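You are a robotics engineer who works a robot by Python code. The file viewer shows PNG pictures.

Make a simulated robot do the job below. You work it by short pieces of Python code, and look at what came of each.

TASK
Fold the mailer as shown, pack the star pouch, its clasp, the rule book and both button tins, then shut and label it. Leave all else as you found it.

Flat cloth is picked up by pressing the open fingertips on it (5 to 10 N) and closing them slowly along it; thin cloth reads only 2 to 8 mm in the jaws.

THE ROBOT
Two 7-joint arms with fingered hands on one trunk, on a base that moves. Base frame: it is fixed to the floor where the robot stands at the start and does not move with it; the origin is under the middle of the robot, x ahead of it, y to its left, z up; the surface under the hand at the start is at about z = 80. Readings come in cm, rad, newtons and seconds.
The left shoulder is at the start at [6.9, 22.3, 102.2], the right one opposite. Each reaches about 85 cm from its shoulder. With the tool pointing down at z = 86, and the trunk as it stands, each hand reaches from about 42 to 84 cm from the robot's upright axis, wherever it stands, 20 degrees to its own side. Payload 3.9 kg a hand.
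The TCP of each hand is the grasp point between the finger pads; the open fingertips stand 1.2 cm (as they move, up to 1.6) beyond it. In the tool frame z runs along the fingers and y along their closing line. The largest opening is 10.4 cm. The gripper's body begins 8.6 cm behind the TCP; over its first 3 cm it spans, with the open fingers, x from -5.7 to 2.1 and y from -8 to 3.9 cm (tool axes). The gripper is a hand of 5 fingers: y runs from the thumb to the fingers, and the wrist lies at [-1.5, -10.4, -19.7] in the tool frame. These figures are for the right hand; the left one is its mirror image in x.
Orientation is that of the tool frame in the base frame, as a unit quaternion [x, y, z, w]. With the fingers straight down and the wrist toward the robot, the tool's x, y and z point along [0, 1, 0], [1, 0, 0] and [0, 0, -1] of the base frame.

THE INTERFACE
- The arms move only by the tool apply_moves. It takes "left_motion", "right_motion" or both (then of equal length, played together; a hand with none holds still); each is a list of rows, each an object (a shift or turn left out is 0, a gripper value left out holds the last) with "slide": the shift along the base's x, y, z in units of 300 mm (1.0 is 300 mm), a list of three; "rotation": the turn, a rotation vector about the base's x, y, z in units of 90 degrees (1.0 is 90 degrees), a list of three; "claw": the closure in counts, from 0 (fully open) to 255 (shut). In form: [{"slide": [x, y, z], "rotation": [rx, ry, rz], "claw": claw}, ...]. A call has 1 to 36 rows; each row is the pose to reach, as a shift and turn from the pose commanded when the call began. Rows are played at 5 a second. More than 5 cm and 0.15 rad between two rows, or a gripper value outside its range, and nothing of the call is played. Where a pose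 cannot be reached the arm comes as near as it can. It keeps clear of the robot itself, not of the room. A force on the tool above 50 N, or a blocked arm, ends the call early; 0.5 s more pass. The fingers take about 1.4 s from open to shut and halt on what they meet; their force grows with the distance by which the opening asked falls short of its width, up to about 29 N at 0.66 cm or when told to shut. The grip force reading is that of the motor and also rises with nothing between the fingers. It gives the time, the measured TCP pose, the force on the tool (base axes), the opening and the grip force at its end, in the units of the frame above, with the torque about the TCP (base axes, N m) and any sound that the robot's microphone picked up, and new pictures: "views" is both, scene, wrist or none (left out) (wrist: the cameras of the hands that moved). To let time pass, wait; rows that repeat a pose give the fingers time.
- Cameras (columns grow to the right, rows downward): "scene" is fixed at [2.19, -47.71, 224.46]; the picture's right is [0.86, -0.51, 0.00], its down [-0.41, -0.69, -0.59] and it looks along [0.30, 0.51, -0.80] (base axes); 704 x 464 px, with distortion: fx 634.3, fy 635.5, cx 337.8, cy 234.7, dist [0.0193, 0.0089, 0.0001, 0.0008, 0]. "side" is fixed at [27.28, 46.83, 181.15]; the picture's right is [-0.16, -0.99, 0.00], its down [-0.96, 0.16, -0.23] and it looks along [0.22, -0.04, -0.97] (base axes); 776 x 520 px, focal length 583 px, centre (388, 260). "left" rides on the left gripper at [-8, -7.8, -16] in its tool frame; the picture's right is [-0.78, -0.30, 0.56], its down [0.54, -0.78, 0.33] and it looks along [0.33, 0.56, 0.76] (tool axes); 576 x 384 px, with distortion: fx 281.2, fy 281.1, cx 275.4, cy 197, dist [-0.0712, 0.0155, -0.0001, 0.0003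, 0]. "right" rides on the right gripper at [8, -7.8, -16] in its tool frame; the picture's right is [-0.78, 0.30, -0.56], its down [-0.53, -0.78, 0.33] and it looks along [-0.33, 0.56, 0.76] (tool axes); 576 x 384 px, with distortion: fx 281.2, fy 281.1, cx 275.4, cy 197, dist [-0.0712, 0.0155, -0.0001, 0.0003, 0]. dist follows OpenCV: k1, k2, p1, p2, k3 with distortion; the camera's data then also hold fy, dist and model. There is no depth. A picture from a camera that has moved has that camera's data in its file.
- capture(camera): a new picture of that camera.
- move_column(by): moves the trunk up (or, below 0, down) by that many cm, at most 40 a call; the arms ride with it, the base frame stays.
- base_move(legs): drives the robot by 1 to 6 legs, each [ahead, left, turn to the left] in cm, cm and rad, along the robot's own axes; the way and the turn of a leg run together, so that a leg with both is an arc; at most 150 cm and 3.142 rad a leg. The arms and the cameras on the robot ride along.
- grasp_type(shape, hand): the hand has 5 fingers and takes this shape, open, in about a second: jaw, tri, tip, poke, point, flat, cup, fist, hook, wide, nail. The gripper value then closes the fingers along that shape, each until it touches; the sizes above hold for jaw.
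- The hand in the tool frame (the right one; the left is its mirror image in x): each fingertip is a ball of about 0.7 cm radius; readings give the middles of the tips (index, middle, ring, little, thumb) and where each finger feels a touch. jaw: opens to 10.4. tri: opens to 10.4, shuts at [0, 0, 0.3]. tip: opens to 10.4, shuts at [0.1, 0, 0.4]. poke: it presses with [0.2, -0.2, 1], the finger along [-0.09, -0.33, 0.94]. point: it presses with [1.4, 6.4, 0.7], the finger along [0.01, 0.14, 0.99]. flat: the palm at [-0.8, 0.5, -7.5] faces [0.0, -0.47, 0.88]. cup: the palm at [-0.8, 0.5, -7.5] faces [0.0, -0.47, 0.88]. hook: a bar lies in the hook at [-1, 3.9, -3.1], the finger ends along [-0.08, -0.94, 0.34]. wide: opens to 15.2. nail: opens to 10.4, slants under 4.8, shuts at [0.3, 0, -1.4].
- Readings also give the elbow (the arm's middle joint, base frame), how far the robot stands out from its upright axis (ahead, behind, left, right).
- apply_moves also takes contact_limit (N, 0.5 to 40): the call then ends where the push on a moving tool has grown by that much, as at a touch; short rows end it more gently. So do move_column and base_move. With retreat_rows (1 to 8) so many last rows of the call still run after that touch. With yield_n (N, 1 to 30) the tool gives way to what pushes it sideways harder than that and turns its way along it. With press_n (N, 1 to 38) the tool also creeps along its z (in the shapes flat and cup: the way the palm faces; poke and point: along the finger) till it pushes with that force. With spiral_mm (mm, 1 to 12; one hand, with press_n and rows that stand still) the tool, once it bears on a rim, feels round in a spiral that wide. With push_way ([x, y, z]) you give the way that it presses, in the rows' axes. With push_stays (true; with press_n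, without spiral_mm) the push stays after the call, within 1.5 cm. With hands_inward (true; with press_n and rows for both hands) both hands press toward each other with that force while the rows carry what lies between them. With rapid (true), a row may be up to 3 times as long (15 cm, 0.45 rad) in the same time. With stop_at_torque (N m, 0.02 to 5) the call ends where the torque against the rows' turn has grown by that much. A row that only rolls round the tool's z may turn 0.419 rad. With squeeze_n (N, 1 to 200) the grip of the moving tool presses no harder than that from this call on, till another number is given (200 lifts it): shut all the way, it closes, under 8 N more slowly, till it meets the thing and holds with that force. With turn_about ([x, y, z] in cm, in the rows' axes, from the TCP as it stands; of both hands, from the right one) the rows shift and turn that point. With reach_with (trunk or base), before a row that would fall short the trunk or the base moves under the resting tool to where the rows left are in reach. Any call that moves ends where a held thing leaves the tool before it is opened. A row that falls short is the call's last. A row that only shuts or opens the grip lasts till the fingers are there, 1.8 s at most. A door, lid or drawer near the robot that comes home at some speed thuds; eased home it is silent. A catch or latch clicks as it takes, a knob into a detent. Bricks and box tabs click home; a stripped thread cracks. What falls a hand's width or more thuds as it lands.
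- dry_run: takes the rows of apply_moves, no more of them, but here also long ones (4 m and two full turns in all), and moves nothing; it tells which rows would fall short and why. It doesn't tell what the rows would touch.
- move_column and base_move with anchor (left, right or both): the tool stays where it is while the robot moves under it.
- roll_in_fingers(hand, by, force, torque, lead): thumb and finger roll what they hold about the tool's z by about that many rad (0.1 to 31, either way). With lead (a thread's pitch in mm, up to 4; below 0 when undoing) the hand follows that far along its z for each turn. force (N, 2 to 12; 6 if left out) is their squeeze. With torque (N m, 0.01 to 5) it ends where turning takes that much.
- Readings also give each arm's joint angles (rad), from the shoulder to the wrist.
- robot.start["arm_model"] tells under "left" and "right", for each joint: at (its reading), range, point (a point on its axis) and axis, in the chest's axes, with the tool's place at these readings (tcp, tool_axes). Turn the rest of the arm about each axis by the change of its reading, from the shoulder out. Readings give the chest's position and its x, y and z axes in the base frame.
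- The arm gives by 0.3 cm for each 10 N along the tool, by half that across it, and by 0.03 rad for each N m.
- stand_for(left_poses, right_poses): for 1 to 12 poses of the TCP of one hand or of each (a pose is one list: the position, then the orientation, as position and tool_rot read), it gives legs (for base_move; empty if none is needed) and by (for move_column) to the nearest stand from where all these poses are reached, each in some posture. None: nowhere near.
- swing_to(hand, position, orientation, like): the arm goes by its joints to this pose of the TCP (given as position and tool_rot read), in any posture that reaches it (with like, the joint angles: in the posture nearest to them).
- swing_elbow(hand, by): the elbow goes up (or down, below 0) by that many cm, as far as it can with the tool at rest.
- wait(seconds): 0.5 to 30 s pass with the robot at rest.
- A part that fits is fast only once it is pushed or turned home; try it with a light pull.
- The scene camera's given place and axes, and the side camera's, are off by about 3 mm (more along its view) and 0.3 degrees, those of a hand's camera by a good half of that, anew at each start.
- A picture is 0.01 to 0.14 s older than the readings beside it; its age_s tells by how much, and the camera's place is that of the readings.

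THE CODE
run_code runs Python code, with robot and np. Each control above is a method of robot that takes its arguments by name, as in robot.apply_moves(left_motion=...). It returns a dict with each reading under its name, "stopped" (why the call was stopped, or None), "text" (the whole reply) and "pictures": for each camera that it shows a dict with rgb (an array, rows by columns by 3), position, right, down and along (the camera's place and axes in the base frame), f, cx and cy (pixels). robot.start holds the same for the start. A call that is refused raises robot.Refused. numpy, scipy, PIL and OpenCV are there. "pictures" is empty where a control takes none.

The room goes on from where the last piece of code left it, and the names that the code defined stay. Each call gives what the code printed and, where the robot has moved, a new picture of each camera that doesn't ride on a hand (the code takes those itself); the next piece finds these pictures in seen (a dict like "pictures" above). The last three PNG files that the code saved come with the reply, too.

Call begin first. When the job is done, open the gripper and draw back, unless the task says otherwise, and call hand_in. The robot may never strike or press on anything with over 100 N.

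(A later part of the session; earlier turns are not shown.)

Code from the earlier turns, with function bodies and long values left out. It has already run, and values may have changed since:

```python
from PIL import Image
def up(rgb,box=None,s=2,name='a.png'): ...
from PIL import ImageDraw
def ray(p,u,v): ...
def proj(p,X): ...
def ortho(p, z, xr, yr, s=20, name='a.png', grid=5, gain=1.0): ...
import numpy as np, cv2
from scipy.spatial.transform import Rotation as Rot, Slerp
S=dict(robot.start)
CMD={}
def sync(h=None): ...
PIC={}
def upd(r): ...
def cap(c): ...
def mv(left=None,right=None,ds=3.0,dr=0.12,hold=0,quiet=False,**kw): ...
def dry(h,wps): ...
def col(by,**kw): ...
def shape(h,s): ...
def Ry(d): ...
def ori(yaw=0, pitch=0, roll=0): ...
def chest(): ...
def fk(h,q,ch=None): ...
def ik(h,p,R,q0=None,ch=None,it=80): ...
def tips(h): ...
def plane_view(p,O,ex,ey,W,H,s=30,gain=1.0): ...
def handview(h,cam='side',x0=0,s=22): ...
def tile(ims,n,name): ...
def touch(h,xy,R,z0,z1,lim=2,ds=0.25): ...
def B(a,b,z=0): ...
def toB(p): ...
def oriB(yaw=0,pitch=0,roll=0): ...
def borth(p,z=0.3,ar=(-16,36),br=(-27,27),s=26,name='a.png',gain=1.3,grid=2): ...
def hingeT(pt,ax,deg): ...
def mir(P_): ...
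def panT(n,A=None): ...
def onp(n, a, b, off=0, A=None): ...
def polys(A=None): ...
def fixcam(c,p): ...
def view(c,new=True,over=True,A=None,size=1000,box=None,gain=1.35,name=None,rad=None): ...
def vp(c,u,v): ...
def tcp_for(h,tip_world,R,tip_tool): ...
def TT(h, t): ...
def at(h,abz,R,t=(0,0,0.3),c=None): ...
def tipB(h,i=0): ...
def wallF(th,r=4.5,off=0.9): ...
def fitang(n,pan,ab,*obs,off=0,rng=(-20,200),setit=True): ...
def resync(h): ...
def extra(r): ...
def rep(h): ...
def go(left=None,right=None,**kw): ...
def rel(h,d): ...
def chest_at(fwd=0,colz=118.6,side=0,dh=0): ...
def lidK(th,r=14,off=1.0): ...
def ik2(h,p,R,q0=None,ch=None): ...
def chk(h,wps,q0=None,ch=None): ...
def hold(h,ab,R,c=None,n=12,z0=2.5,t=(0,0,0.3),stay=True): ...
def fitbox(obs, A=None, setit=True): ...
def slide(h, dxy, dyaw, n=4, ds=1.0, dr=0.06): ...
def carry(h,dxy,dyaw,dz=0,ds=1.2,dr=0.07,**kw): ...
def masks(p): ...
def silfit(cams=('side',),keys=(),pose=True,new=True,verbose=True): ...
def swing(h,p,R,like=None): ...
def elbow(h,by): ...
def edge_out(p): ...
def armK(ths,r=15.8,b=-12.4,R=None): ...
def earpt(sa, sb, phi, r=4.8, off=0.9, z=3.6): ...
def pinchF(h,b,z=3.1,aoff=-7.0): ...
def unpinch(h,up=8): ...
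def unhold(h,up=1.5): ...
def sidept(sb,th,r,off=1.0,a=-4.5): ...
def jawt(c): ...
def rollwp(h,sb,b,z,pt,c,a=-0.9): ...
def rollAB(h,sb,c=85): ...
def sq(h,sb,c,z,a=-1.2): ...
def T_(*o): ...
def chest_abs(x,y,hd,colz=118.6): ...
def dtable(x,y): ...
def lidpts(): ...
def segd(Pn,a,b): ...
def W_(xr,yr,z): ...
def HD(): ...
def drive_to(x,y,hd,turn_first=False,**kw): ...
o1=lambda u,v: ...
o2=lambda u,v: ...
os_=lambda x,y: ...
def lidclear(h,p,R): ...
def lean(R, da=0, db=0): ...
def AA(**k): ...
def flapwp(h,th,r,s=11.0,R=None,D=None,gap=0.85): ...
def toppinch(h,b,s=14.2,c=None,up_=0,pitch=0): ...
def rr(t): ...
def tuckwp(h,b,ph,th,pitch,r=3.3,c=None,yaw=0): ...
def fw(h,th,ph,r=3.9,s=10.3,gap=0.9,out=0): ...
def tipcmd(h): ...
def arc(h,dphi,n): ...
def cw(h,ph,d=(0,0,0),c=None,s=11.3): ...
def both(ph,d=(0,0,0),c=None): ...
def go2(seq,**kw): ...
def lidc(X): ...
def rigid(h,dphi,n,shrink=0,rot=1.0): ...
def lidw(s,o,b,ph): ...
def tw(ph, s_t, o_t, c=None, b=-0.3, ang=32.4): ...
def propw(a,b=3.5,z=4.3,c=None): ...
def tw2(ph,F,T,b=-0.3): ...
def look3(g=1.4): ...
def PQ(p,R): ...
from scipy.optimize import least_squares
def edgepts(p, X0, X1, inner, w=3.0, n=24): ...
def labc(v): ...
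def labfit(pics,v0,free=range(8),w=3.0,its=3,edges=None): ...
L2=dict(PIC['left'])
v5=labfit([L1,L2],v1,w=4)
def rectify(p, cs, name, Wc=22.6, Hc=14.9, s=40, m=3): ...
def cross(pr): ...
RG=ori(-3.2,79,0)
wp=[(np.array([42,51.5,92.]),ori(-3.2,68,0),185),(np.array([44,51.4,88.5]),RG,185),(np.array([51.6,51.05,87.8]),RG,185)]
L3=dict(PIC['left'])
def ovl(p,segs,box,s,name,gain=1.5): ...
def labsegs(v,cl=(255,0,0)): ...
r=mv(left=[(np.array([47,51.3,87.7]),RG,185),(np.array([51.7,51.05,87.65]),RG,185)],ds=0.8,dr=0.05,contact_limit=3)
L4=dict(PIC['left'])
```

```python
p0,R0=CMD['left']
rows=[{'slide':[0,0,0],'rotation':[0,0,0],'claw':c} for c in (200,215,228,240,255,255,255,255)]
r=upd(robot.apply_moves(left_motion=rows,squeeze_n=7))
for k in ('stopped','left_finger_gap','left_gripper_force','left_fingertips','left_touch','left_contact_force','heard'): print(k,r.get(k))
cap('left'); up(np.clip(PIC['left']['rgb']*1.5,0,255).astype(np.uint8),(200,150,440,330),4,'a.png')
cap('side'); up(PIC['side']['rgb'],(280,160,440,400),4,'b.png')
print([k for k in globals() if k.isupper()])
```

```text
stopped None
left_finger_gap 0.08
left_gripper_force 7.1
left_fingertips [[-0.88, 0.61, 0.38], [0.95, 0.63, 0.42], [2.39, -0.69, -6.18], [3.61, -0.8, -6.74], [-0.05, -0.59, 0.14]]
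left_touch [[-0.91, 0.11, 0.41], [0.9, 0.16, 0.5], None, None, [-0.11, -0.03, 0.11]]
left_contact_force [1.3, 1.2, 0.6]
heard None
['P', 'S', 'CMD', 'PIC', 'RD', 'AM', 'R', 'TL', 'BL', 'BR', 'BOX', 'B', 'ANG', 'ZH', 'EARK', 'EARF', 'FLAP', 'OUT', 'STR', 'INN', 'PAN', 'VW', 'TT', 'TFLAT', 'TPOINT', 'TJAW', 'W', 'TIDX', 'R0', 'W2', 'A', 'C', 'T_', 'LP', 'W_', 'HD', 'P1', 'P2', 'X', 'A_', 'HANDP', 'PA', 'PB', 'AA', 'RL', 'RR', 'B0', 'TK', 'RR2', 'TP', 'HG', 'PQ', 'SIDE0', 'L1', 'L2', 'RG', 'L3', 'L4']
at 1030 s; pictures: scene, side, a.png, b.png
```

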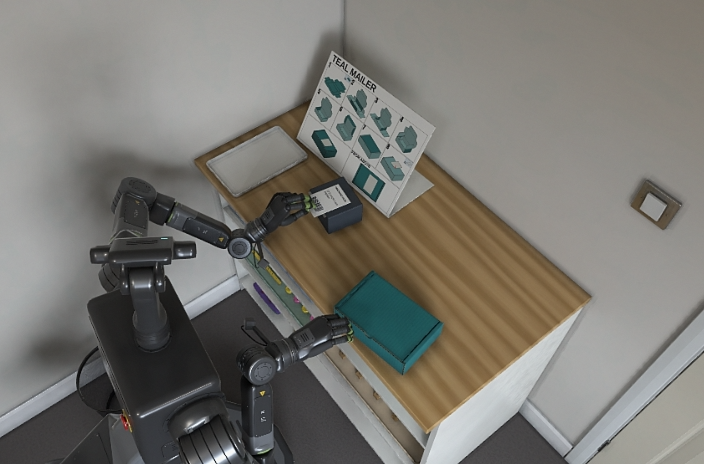

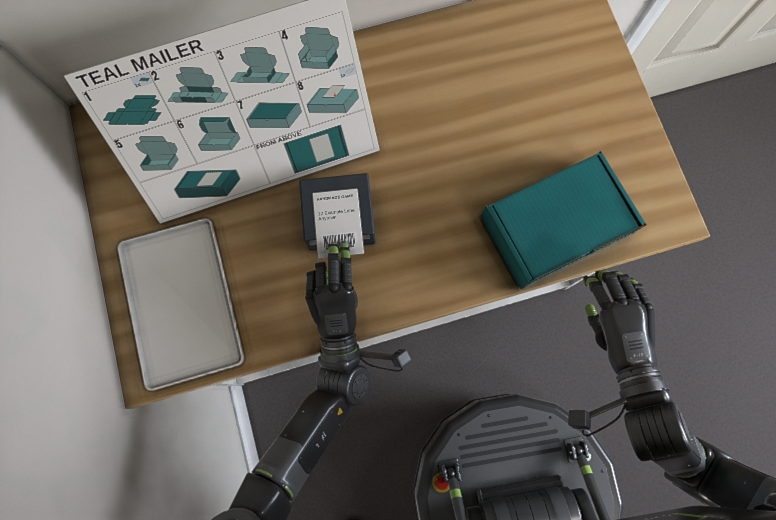

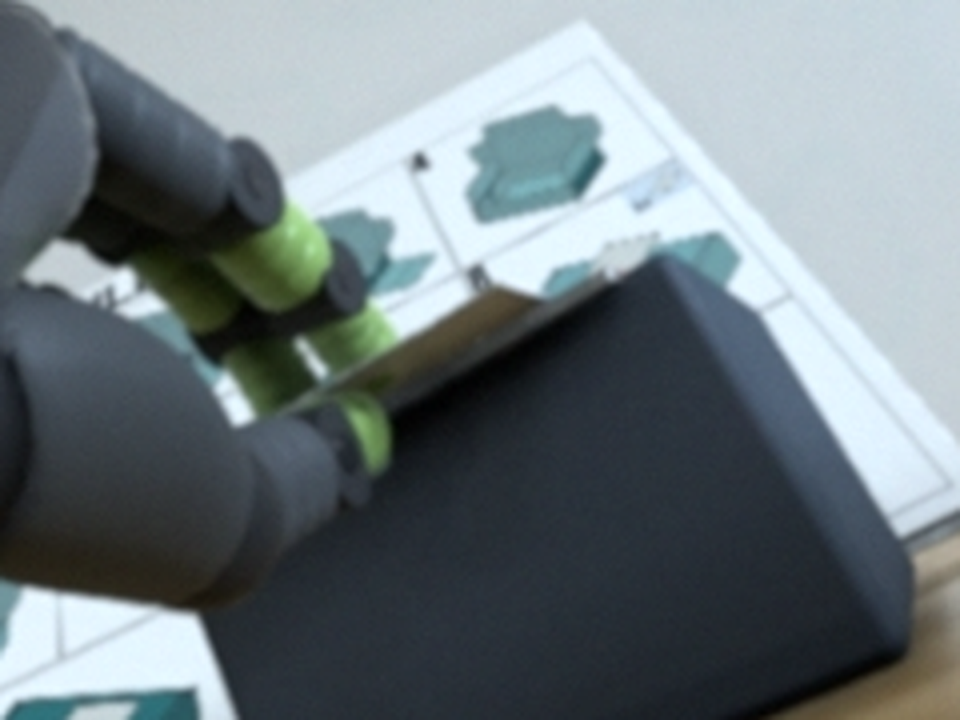

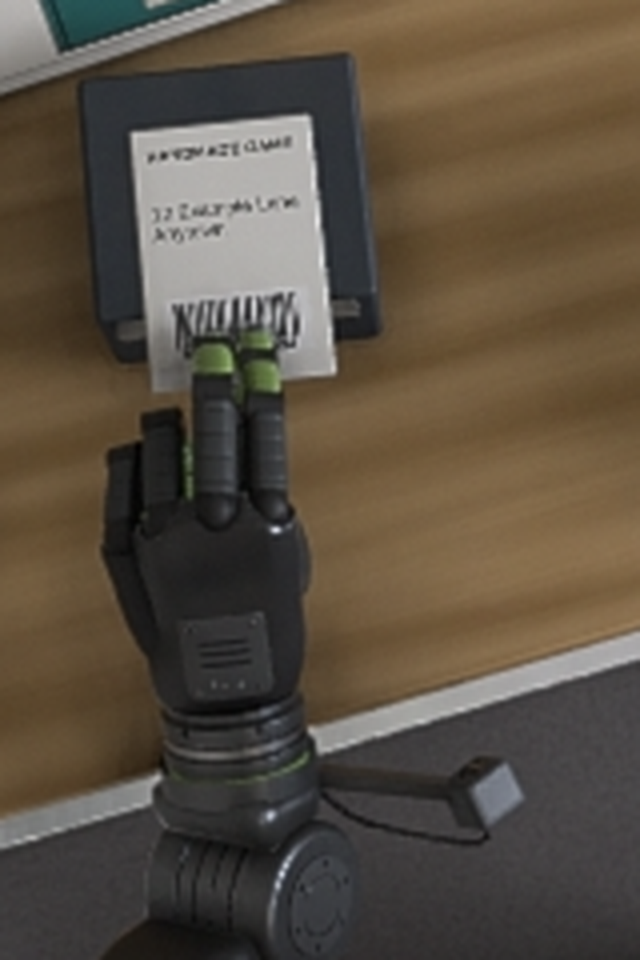

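```python
print(rel('left',(0,0,0)))
p0,R0=CMD['left']
r=mv(left=[(p0+np.array([-0.8,0.04,0.8]),R0,255)],ds=0.15,contact_limit=6)
for k in ('stopped','left_finger_gap','left_gripper_force','left_fingertips','left_touch','left_contact_force','heard'): print(k,r.get(k))
cap('left'); up(np.clip(PIC['left']['rgb']*1.5,0,255).astype(np.uint8),(200,150,440,330),4,'a.png')
cap('side'); up(PIC['side']['rgb'],(280,160,440,400),4,'b.png')
```

```text
(array([51.7 , 51.05, 87.65]), None)
   > left_touch: [[-0.92, 0.03, 0.4], [0.88, 0.08, 0.42], -, -, [0.06, -0.13, 0.06]]
L tcpB [10.3, 37.3, 8.3] idx [10.4, 36.3, 8.7] thumb [10.3, 37.3, 7.7] FB [-0.4, -0.3, -0.5] gap 0.08 gf 6.8 q [0.8, 1.2, -1.3, 1.9, -1.4, -1.1, 2.5]
stopped None
left_finger_gap 0.08
left_gripper_force 6.8
left_fingertips [[-0.94, 0.48, 0.43], [0.91, 0.46, 0.3], [2.56, -0.37, -6.56], [3.69, -0.47, -6.98], [-0.05, -0.59, 0.14]]
left_touch [[-0.92, 0.03, 0.4], [0.88, 0.08, 0.42], None, None, [0.06, -0.13, 0.06]]
left_contact_force [-0.3, -0.4, -0.5]
heard None
at 1032 s; pictures: scene, side, a.png, b.png
```

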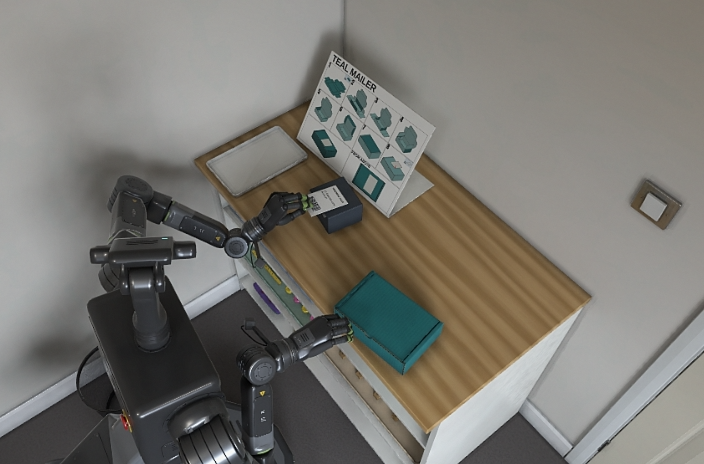

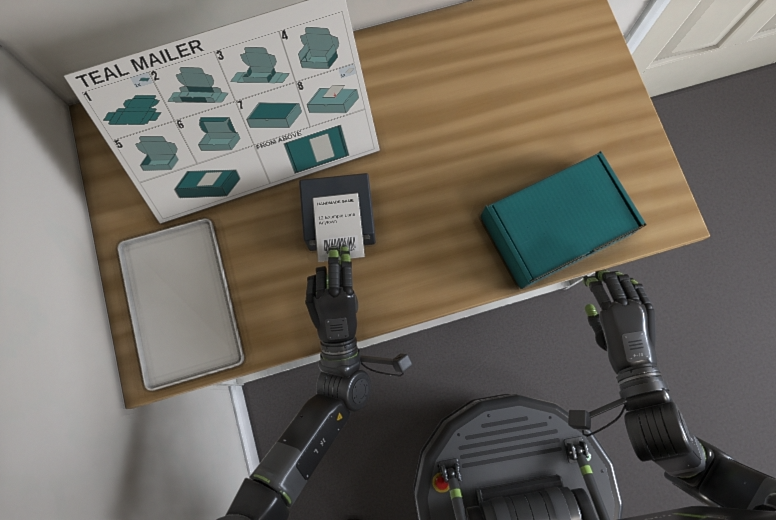

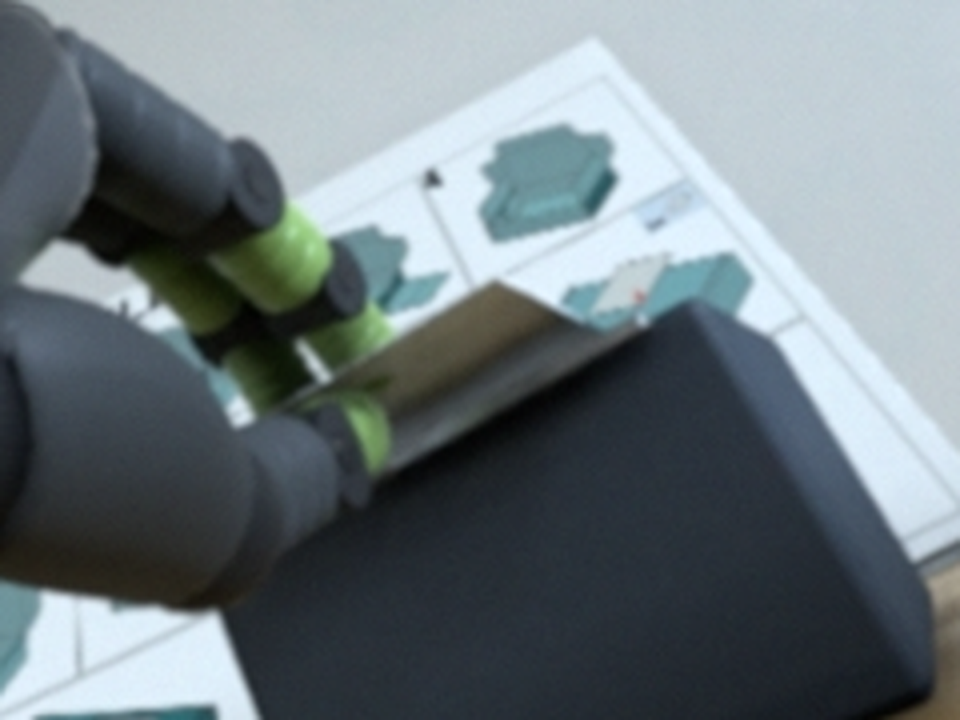

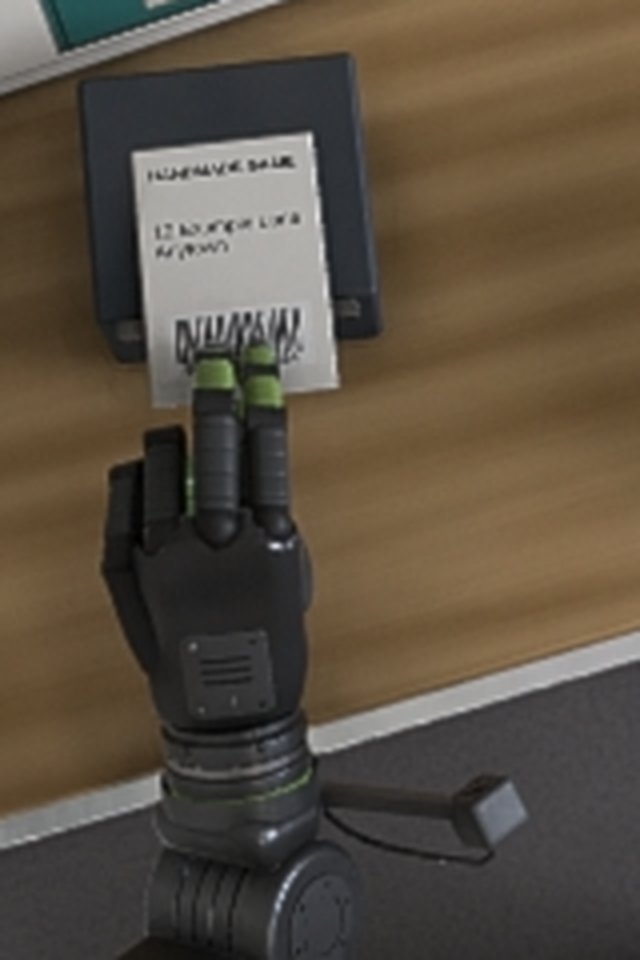

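```python
p0,R0=CMD['left']
r=mv(left=[(p0+np.array([-0.5,0.03,3]),R0,255),(p0+np.array([-2,0,7]),R0,255)],ds=0.5,contact_limit=6)
for k in ('stopped','left_finger_gap','left_gripper_force','left_fingertips','left_touch','left_contact_force','heard'): print(k,r.get(k))
cap('left'); L5=dict(PIC['left']); up(np.clip(PIC['left']['rgb']*1.5,0,255).astype(np.uint8),(200,150,440,330),4,'a.png')
cap('side'); up(PIC['side']['rgb'],(280,160,440,400),4,'b.png')
cap('scene'); up(PIC['scene']['rgb'],(260,150,380,250),8,'c.png')
```

```text
> left_touch: [[-0.91, 0.0, 0.3], [0.79, 0.02, 0.35], -, -, [-0.06, 0.0, 0.2]]
L tcpB [8.3, 38.0, 15.3] idx [8.5, 36.9, 15.7] thumb [8.4, 37.8, 14.7] FB [0.1, -0.0, 0.2] gap 0.09 gf 7.1 q [0.8, 1.4, -1.2, 2.1, -1.3, -1.1, 2.4]
stopped None
left_finger_gap 0.09
left_gripper_force 7.1
left_fingertips [[-0.94, 0.48, 0.43], [0.91, 0.46, 0.3], [2.56, -0.37, -6.56], [3.69, -0.47, -6.98], [-0.13, -0.51, 0.21]]
left_touch [[-0.91, 0.0, 0.3], [0.79, 0.02, 0.35], None, None, [-0.06, 0.0, 0.2]]
left_contact_force [0.1, 0.0, 0.2]
heard None
at 1035 s; pictures: scene, side, a.png, b.png, c.png
```

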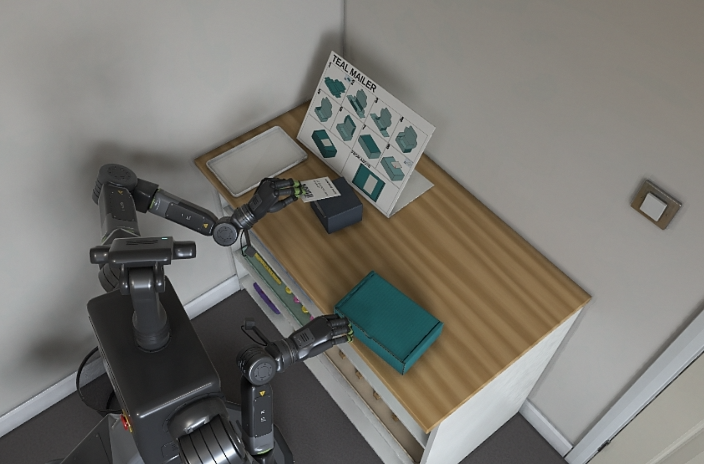

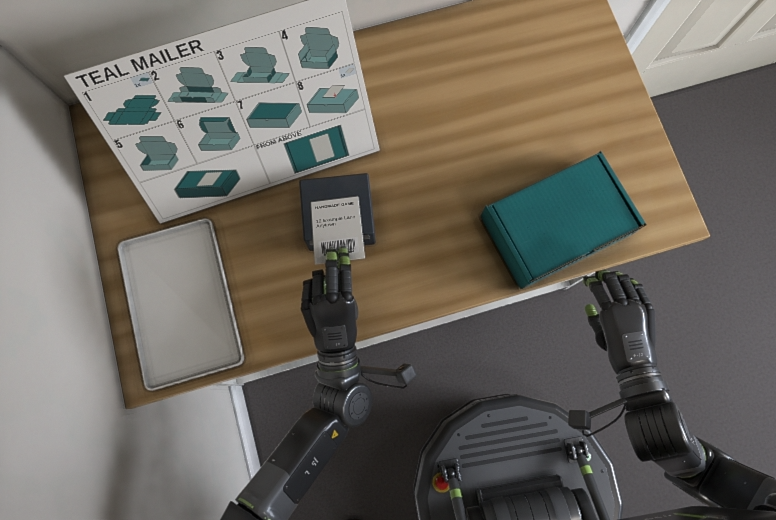

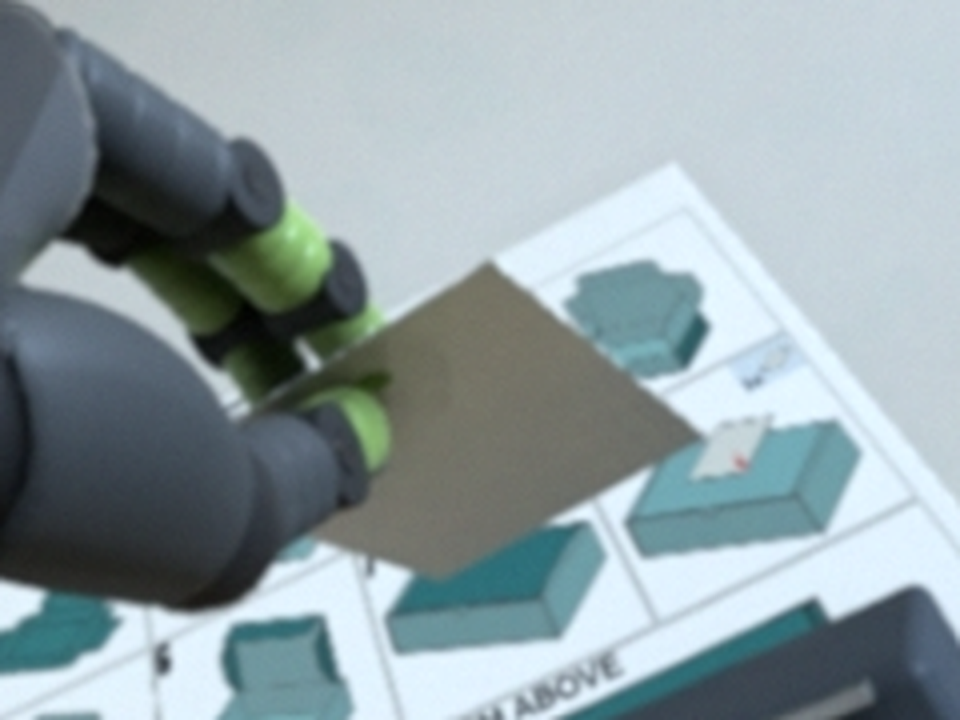

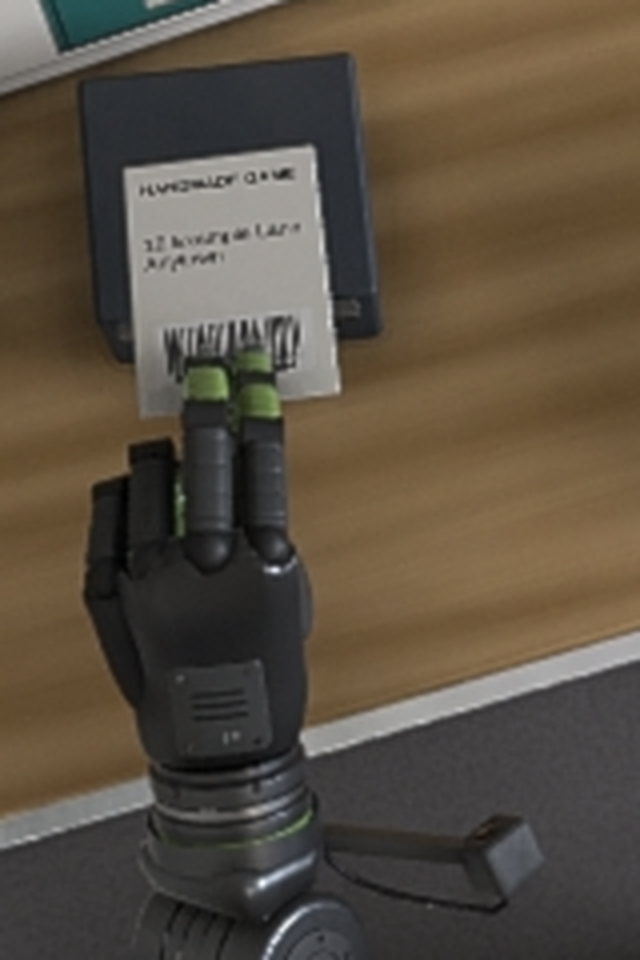

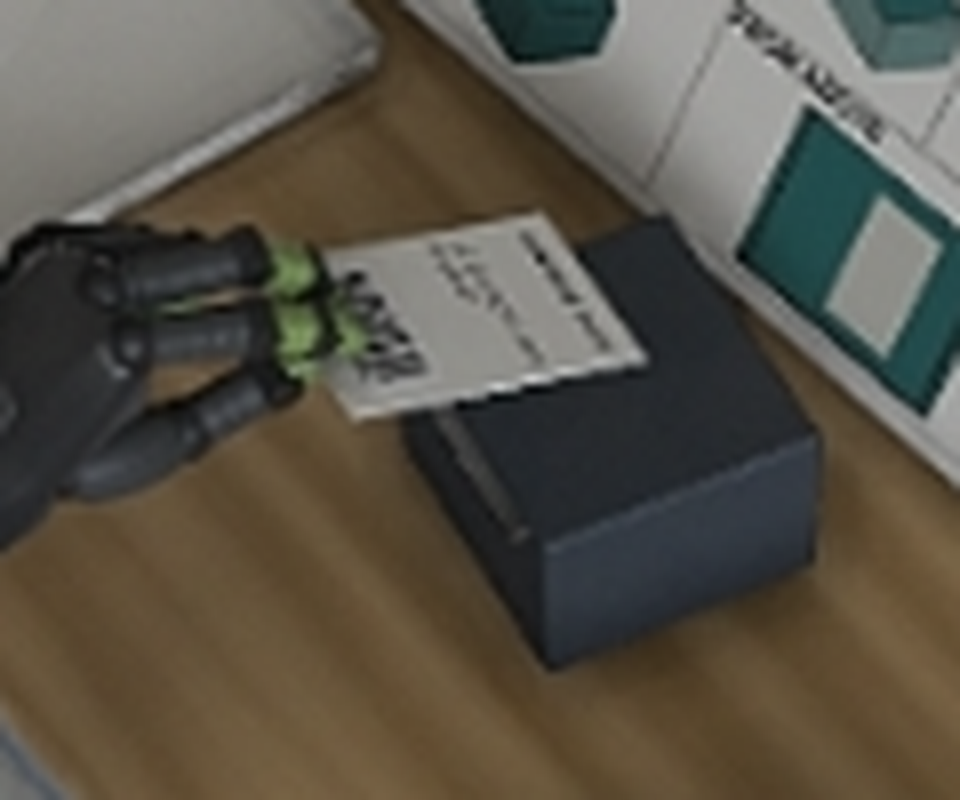

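```python
def cpx(u,v,box,s): return ((u+0.5)/s+box[0]-0.5,(v+0.5)/s+box[1]-0.5)
def cornfit(obs,v0,free=range(6)):
    v=np.array(v0,float); free=list(free)
    def res(u):
        vv=v.copy(); vv[free]=u; C=labc(vv); o=[]
        for p,i,uv in obs:
            O,d=ray(p,*uv); o+=list(np.cross(C[i]-O,d/np.linalg.norm(d)))
        return np.array(o)
    s=least_squares(res,v[free]); v[free]=s.x
    print('lab',np.round(v,2).tolist(),np.round(np.linalg.norm(s.fun.reshape(-1,3),axis=1),2)); return v
bl=(200,150); bs=(280,160); bc=(260,150)
obs=[(L5,1,cpx(491,262,bl,4)),(L5,2,cpx(702,437,bl,4)),(L5,3,cpx(440,581,bl,4)),
 (PIC['side'],0,cpx(139,417,bs,4)),(PIC['side'],1,cpx(342,394,bs,4)),(PIC['side'],2,cpx(315,144,bs,4)),(PIC['side'],3,cpx(123,166,bs,4)),
 (PIC['scene'],1,cpx(352,422,bc,8)),(PIC['scene'],2,cpx(650,362,bc,8)),(PIC['scene'],3,cpx(540,211,bc,8))]
vh=cornfit(obs,[53.5,51,94,-3,17,0,11.4,7.6])
def tool(h): return np.array(S[h+'_position']),Rot.from_quat(S[h+'_tool_rot'])
p,R=tool('left'); print(np.round(R.inv().apply(labc(vh)-p),2))
vh2=cornfit(obs[:3]+obs[3:7],vh)
print(np.round(R.inv().apply(labc(vh2)-p),2))
```

```text
lab [53.34, 50.84, 94.39, -2.03, 15.44, -0.3, 11.4, 7.6] [0.24 0.16 0.3  0.21 0.24 0.33 0.26 0.42 0.3  0.49]
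[[ 3.68  0.33 -1.26]
 [-3.92  0.41 -1.09]
 [-3.68 -0.46 10.27]
 [ 3.92 -0.54 10.1 ]]
lab [53.45, 50.71, 94.16, -2.28, 15.04, -0.77, 11.4, 7.6] [0.13 0.26 0.07 0.08 0.14 0.18 0.09]
[[ 3.58  0.06 -1.09]
 [-4.02  0.19 -0.96]
 [-3.83 -0.59 10.41]
 [ 3.77 -0.73 10.28]]
at 1035 s; pictures: none, as the robot has not moved
```

```python
sync('right')
LT=np.array([[3.62,0.12,-1.1],[-3.98,0.2,-0.97],[-3.78,-0.6,10.38],[3.82,-0.68,10.25]])
wpR=[(np.array([42,8,99.]),ori(5,35,0),185),(np.array([52,4,103.]),ori(30,10,0),185)]
dry('right',wpR)
PLp=B(-4.2,-1.9,9.7); PLR=oriB(-0.9,75,0)
for yw in (90,75):
    r=robot.stand_for(left_poses=[PQ(PLp,PLR),PQ(B(-12,-1.9,11),PLR),PQ(B(-4,-1.9,16),PLR)],right_poses=[PQ(B(4.4,-1.9,7.4),oriB(yw,0,0)),PQ(B(4.4,-1.9,14),oriB(yw,0,0)),PQ(B(-4.4,-1.9,7),oriB(yw,0,0))])
    print(r['text'])
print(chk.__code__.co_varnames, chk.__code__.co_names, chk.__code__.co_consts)
```

```text
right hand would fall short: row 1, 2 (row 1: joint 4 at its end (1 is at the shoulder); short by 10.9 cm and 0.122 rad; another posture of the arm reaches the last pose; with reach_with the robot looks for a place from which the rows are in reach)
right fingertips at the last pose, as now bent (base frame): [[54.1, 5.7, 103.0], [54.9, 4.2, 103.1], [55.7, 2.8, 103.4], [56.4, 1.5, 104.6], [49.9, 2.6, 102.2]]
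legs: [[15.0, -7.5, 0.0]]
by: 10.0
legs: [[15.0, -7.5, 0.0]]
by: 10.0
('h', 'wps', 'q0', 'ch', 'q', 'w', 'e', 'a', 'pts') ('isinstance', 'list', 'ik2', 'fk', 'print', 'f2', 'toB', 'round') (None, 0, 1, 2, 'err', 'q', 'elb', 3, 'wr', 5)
at 1035 s; pictures: scene, side
```

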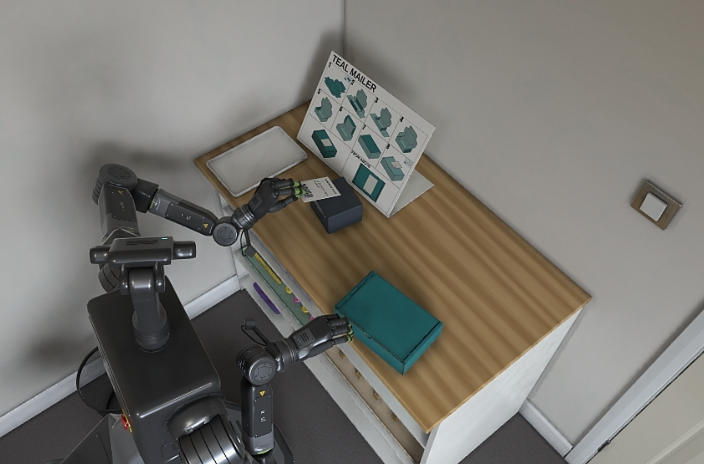

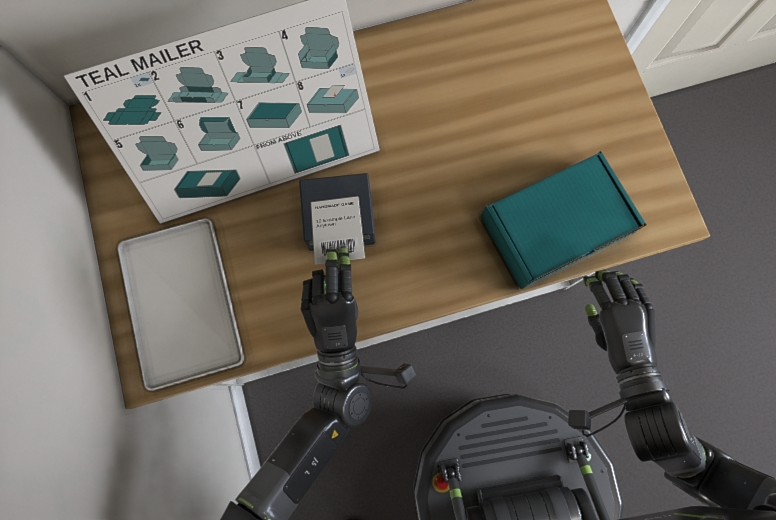

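```python
AMD=robot.start['arm_model']
def FK(h,q):
    m=AMD[h]; R=np.eye(3); t=np.zeros(3); pts=[]
    for i in range(7):
        P_=np.array(m['point'][i]); pts.append(R@P_+t)
        Ri=Rot.from_rotvec(np.array(m['axis'][i])*(q[i]-m['at'][i])).as_matrix()
        t=t+R@(P_-Ri@P_); R=R@Ri
    return R@np.array(m['tcp'])+t, R@np.array(m['tool_axes']).T, np.array(pts)
def chest_at(x,y,hd,z):
    x0,y0,h0=S['robot x, y, heading']; c=np.array(S['chest position']); A_=np.array(S['chest axes']).T
    Rr=Rot.from_euler('z',hd-h0).as_matrix()
    cc=Rr@(c-[x0,y0,0])+[x,y,0]; cc[2]=z
    return cc,Rr@A_
def IK(h,p,R,ch,q0):
    c,A_=ch; rg=np.array(AMD[h]['range']); pl=A_.T@(p-c); Rl=A_.T@R.as_matrix()
    def res(q):
        P_,Rm,_=FK(h,q)
        return np.r_[P_-pl,20*Rot.from_matrix(Rm@Rl.T).as_rotvec(),0.15*(q-q0)]
    s=least_squares(res,np.clip(q0,rg[:,0]+1e-3,rg[:,1]-1e-3),bounds=(rg[:,0],rg[:,1]))
    q=s.x; pts=FK(h,q)[2]@A_.T+c
    return q,np.linalg.norm(s.fun[:6]),np.min(np.minimum(q-rg[:,0],rg[:,1]-q)),pts
ql=np.array(S['left_joint angles']); qr=np.array(S['right_joint angles'])
print(ql,qr,S['right_position'],S['right_elbow'])
c,A_=chest_at(*S['robot x, y, heading'],S['chest position'][2]); print(A_@FK('left',ql)[0]+c,S['left_position'])
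for st in [(0,-8,0.3,108),(4,-4,0.3,108),(5,-3,0.3,113),(4,-10,0.45,108),(7,-10,0.5,112),(5,0,0.2,112),(8,-15,0.5,112)]:
    ch=chest_at(*st); print(st)
    for nm,h,p,R,q0 in [('L place','left',PLp,PLR,ql),('L back','left',B(-9,-1.9,10),PLR,ql),('R90','right',B(4.4,-1.9,7.4),oriB(90,0,0),np.array([1.3,0.3,-1.4,1.0,1.8,-0.9,-0.8])),('R60','right',B(4.4,-1.9,7.4),oriB(60,0,0),np.array([1.3,0.3,-1.4,1.0,1.8,-0.9,-0.8]))]:
        q,e,mg,pts=IK(h,p,R,ch,q0); print('  ',nm,np.round(q,1).tolist(),'err %.2f mg %.2f'%(e,mg),'elb',np.round(pts[3]).tolist())
```

```text
[ 0.785  1.361 -1.208  2.094 -1.281 -1.079  2.372] [ 0.244  0.065 -0.831  2.512 -0.771 -1.447  0.517] [37.24, 12.63, 90.1] [5.99, -4.87, 74.5]
[48.73441578 50.90675675 95.50818628] [48.94, 51.09, 95.32]
(0, -8, 0.3, 108)
   L place [0.8, 0.4, -1.4, 2.0, -1.2, -1.4, 1.5] err 0.00 mg 0.53 elb [13.0, 31.0, 83.0]
   L back [0.7, 0.4, -1.4, 2.1, -1.3, -1.4, 1.5] err 0.00 mg 0.41 elb [10.0, 31.0, 82.0]
   R90 [1.6, 0.2, -1.4, 0.9, 1.9, -1.2, -0.9] err 0.00 mg 0.57 elb [44.0, -22.0, 105.0]
   R60 [1.6, 0.3, -1.5, 1.3, 1.5, -1.0, -0.1] err 0.00 mg 0.71 elb [44.0, -27.0, 105.0]
(4, -4, 0.3, 108)
   L place [0.7, 0.4, -1.4, 2.0, -1.3, -1.4, 1.4] err 0.00 mg 0.47 elb [15.0, 32.0, 81.0]
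   L back [0.6, 0.3, -1.4, 2.1, -1.4, -1.4, 1.3] err 0.00 mg 0.37 elb [12.0, 31.0, 79.0]
   R90 [1.6, 0.4, -1.4, 1.3, 1.8, -1.2, -0.7] err 0.00 mg 0.77 elb [48.0, -25.0, 104.0]
   R60 [1.6, 0.5, -1.4, 1.5, 1.4, -1.0, 0.0] err 0.00 mg 0.86 elb [48.0, -28.0, 104.0]
(5, -3, 0.3, 113)
   L place [0.6, 0.3, -1.4, 1.9, -1.5, -1.4, 1.6] err 0.00 mg 0.59 elb [14.0, 32.0, 84.0]
   L back [0.5, 0.3, -1.4, 2.0, -1.6, -1.4, 1.5] err 0.00 mg 0.50 elb [11.0, 31.0, 83.0]
   R90 [1.5, 0.4, -1.4, 1.3, 1.8, -1.1, -0.8] err 0.00 mg 0.81 elb [49.0, -25.0, 106.0]
   R60 [1.5, 0.5, -1.4, 1.6, 1.3, -1.0, 0.0] err 0.00 mg 0.89 elb [48.0, -28.0, 106.0]
(4, -10, 0.45, 108)
   L place [0.8, 0.4, -1.4, 2.0, -1.2, -1.3, 1.6] err 0.00 mg 0.49 elb [11.0, 30.0, 83.0]
   L back [0.7, 0.4, -1.4, 2.1, -1.3, -1.3, 1.5] err 0.00 mg 0.37 elb [8.0, 30.0, 81.0]
   R90 [1.6, 0.4, -1.4, 1.3, 1.8, -1.1, -0.6] err 0.00 mg 0.84 elb [51.0, -26.0, 104.0]
   R60 [1.6, 0.5, -1.4, 1.5, 1.4, -1.1, 0.1] err 0.00 mg 0.91 elb [51.0, -28.0, 104.0]
(7, -10, 0.5, 112)
   L place [0.7, 0.4, -1.4, 2.0, -1.4, -1.3, 1.6] err 0.00 mg 0.54 elb [9.0, 29.0, 85.0]
   L back [0.6, 0.5, -1.5, 2.1, -1.5, -1.3, 1.6] err 0.00 mg 0.42 elb [6.0, 29.0, 84.0]
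   R90 [1.5, 0.5, -1.4, 1.5, 1.7, -1.0, -0.5] err 0.00 mg 0.94 elb [55.0, -27.0, 106.0]
   R60 [1.4, 0.6, -1.3, 1.7, 1.2, -1.1, 0.3] err 0.00 mg 0.81 elb [54.0, -29.0, 104.0]
(5, 0, 0.2, 112)
   L place [0.6, 0.3, -1.4, 2.0, -1.5, -1.5, 1.5] err 0.00 mg 0.52 elb [17.0, 33.0, 83.0]
   L back [0.4, 0.3, -1.4, 2.0, -1.6, -1.5, 1.4] err 0.00 mg 0.49 elb [14.0, 32.0, 81.0]
   R90 [1.5, 0.3, -1.4, 1.3, 1.8, -1.2, -0.8] err 0.00 mg 0.74 elb [47.0, -24.0, 106.0]
   R60 [1.5, 0.4, -1.4, 1.6, 1.4, -1.0, -0.0] err 0.00 mg 0.84 elb [46.0, -27.0, 106.0]
(8, -15, 0.5, 112)
   L place [0.7, 0.6, -1.4, 2.0, -1.4, -1.2, 1.7] err 0.00 mg 0.49 elb [8.0, 28.0, 87.0]
   L back [0.6, 0.6, -1.4, 2.1, -1.5, -1.3, 1.7] err 0.00 mg 0.37 elb [5.0, 28.0, 86.0]
   R90 [1.5, 0.4, -1.4, 1.3, 1.7, -1.0, -0.5] err 0.00 mg 0.79 elb [55.0, -27.0, 106.0]
   R60 [1.4, 0.4, -1.3, 1.6, 1.2, -1.1, 0.3] err 0.00 mg 0.83 elb [55.0, -29.0, 104.0]
at 1035 s; pictures: none, as the robot has not moved
```

```python
col(5)
sync()
print(S['left_position'],S['right_position'],S['left_finger_gap'])
wpR=[(np.array([48,9,96.]),ori(8,35,0),185),(np.array([54,0,100.]),ori(15,15,0),185)]
dry('right',wpR)
```

```text
> left_touch: [[-0.88, 0.09, 0.26], [0.87, -0.17, 0.38], -, -, [0.0, -0.09, 0.26]]
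[48.85, 51.19, 100.28] [37.34, 12.68, 95.06] 0.04
every row is in reach
right fingertips at the last pose, as now bent (base frame): [[56.4, 1.1, 100.3], [56.8, -0.6, 100.4], [57.1, -2.1, 100.6], [57.4, -3.6, 101.9], [51.6, -0.8, 99.0]]
at 1037 s; pictures: scene, side
```

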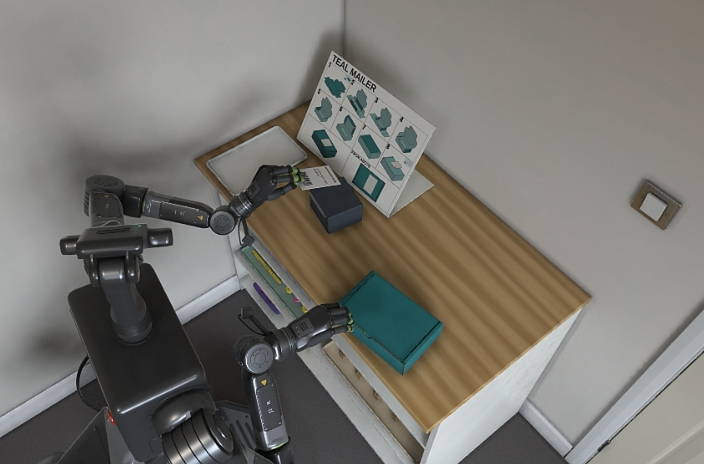

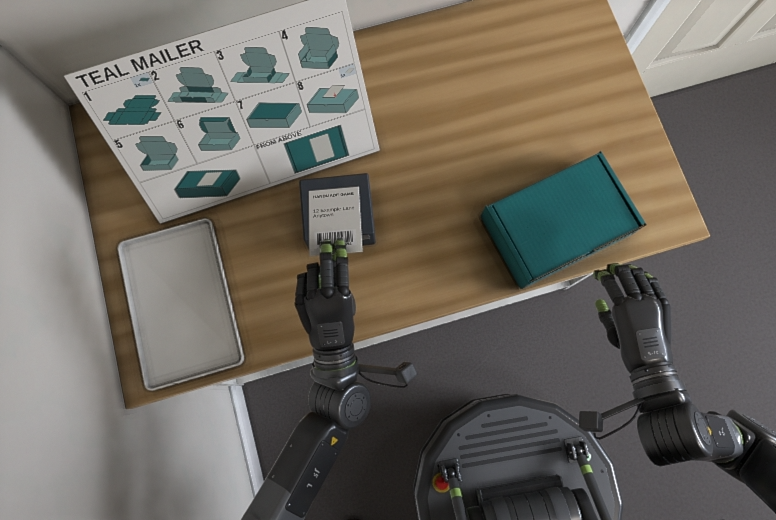

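```python
r=mv(right=wpR,ds=3.5,dr=0.12)
drive_to(-1,-5.5,0.3)
drive_to(4.5,-4,0.3)
print(S['left_position'],S['right_position'],S['left_finger_gap'],S['right_elbow'],S['left_elbow'])
cap('left'); up(np.clip(PIC['left']['rgb']*1.5,0,255).astype(np.uint8),(200,150,440,330),4,'a.png')
```

```text
> left_touch: [[-0.89, 0.06, 0.33], [0.93, -0.1, 0.35], -, -, [0.03, -0.05, 0.34]]
R tcpB [-1.9, -12.5, 20.0] idx [0.3, -12.0, 20.2] thumb [-3.9, -12.5, 19.1] FB [-0.1, -0.2, 0.3] gap 2.75 gf 0.1 q [0.9, 0.5, -0.4, 1.9, 0.6, -1.6, 0.3]
   > left_touch: [[-0.87, -0.01, 0.37], [0.87, -0.16, 0.47], -, -, [-0.02, -0.07, 0.29]]
base [-0.73, -5.7, 0.295]
   > left_touch: [[-0.87, 0.11, 0.36], [0.89, 0.0, 0.27], -, -, [-0.08, -0.08, 0.32]]
base [4.3, -3.65, 0.301]
[45.4, 43.29, 100.42] [64.84, -4.34, 100.07] 0.04 [40.52, -30.35, 94.39] [-4.24, 48.52, 100.48]
at 1043 s; pictures: scene, side, a.png
```

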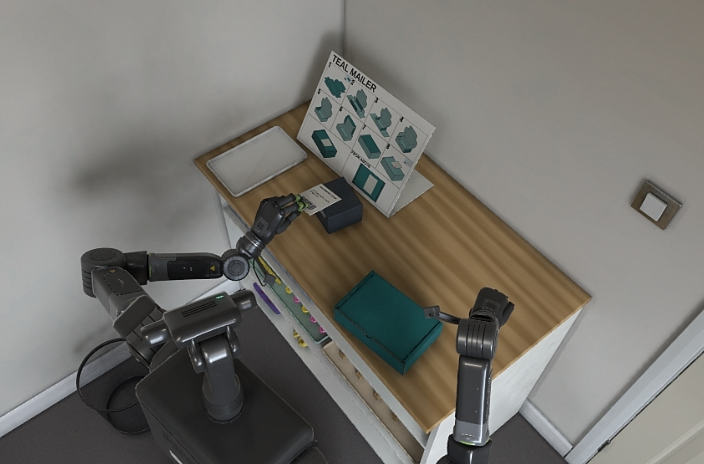

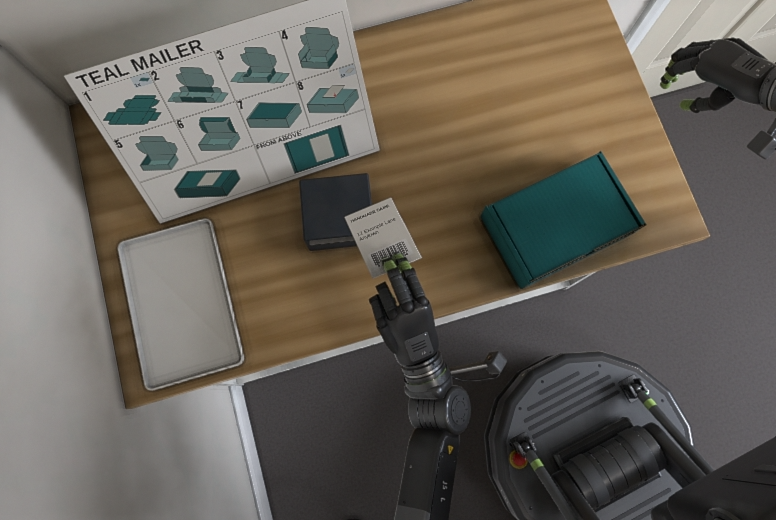

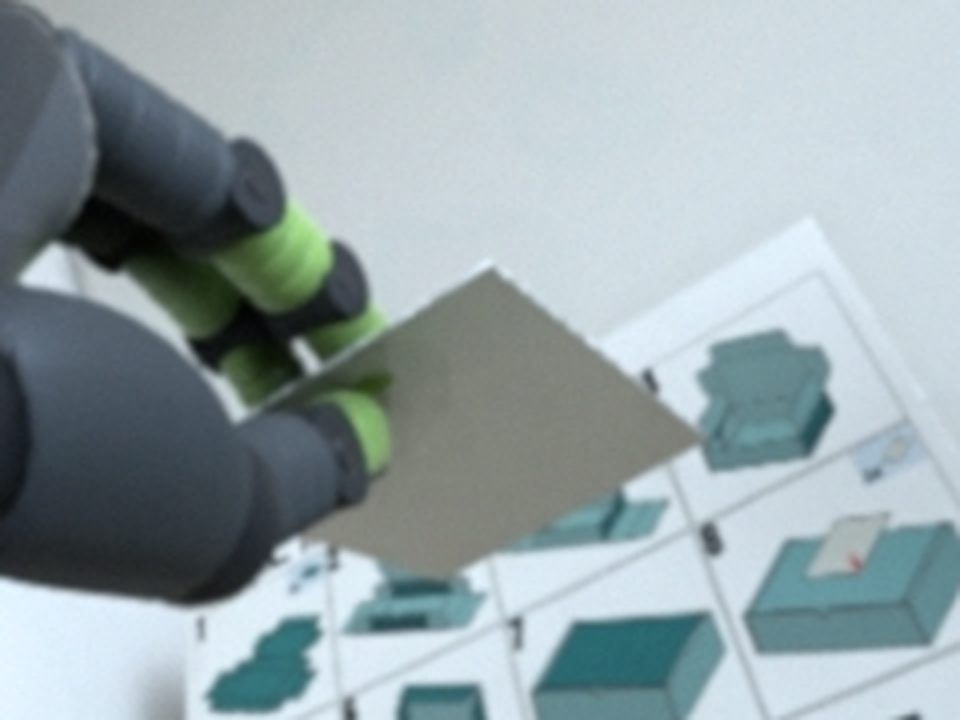

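```python
shape('right','tip')
sync()
print(S['right_fingertips'])
wpL=[(B(-4.2,12,17),PLR,255),(B(-4.2,-1.9,13.5),PLR,255)]
dry('left',wpL+[(PLp,PLR,255)])
RP=oriB(85,0,0)
wpR=[(B(6,-14,17),oriB(55,5,0),190),(B(5,-9,14),RP,190)]
dry('right',wpR+[(B(4.4,-1.9,11),RP,190),(B(4.4,-1.9,7.4),RP,190)])
```

```text
> left_touch: [[-0.91, 0.02, 0.34], [0.93, 0.0, 0.26], -, -, [-0.09, -0.03, 0.32]]
[[0.07, 5.75, 0.23], [-0.88, -0.41, -4.42], [-2.48, -0.65, -5.09], [-3.55, -0.95, -5.74], [0.02, -5.89, 0.14]]
every row is in reach
left fingertips at the last pose, as now bent (base frame): [[49.0, 8.5, 90.2], [48.6, 10.2, 90.2], [41.5, 9.8, 91.1], [40.8, 10.9, 91.1], [48.4, 9.2, 89.1]]
every row is in reach
right fingertips at the last pose, as now bent (base frame): [[55.6, 17.4, 87.3], [57.7, 11.5, 92.0], [59.4, 11.6, 92.9], [60.6, 11.6, 93.4], [58.0, 5.9, 87.4]]
at 1045 s; pictures: scene, side
```

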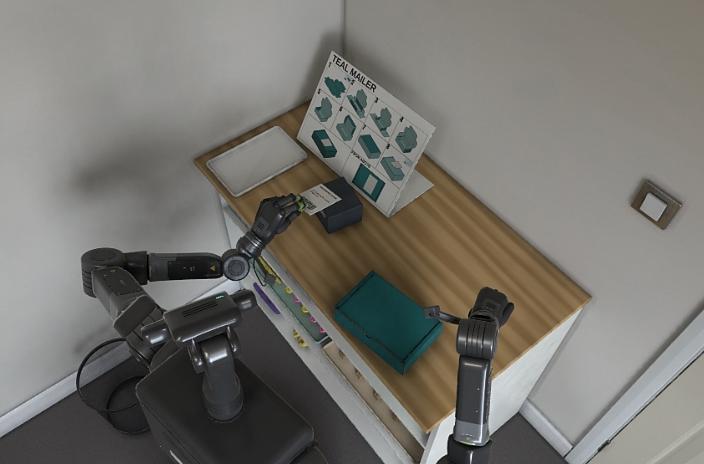

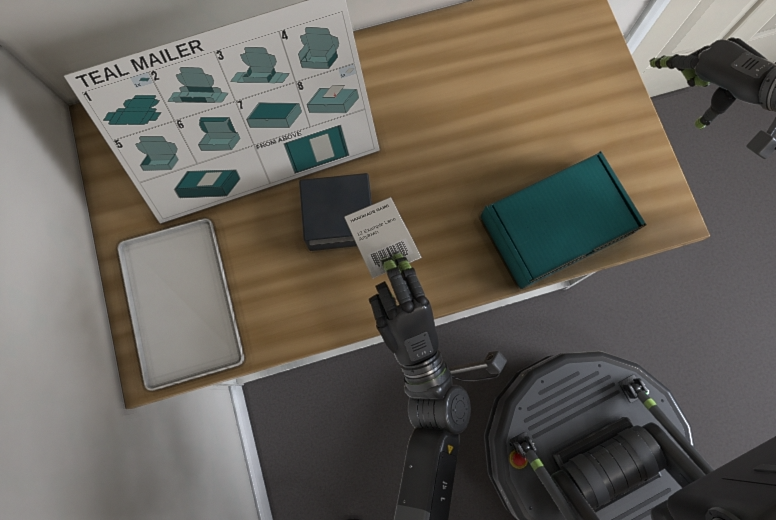

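```python
r=mv(right=wpR,ds=3.0,dr=0.12)
cap('right'); R1=dict(PIC['right']); up(np.clip(R1['rgb']*1.4,0,255).astype(np.uint8),None,2,'a.png')
r=mv(left=wpL,ds=2.5,dr=0.1,hold=1)
cap('right'); R2=dict(PIC['right']); up(np.clip(R2['rgb']*1.4,0,255).astype(np.uint8),None,2,'b.png')
cap('left'); up(np.clip(PIC['left']['rgb']*1.4,0,255).astype(np.uint8),None,2,'c.png')
```

```text
> left_touch: [[-0.92, 0.01, 0.26], [0.76, 0.04, 0.39], -, -, [-0.06, -0.01, 0.27]]
R tcpB [5.0, -9.0, 13.9] idx [5.2, -7.0, 13.5] thumb [4.8, -11.1, 13.6] FB [-0.6, -0.5, -0.6] gap 2.6 gf 0.0 q [1.2, 0.3, -0.6, 1.3, 1.3, -1.7, -0.8]
   > left_touch: [[-0.9, 0.02, 0.32], [0.8, -0.02, 0.37], -, -, [0.0, 0.02, 0.3]]
L tcpB [-4.4, -1.9, 13.5] idx [-4.0, -2.8, 13.8] thumb [-4.3, -1.9, 12.8] FB [0.3, 0.3, 0.2] gap 0.04 gf 6.8 q [0.3, 0.3, -1.1, 2.0, -1.5, -1.1, 1.4]
at 1054 s; pictures: scene, side, a.png, b.png, c.png
```

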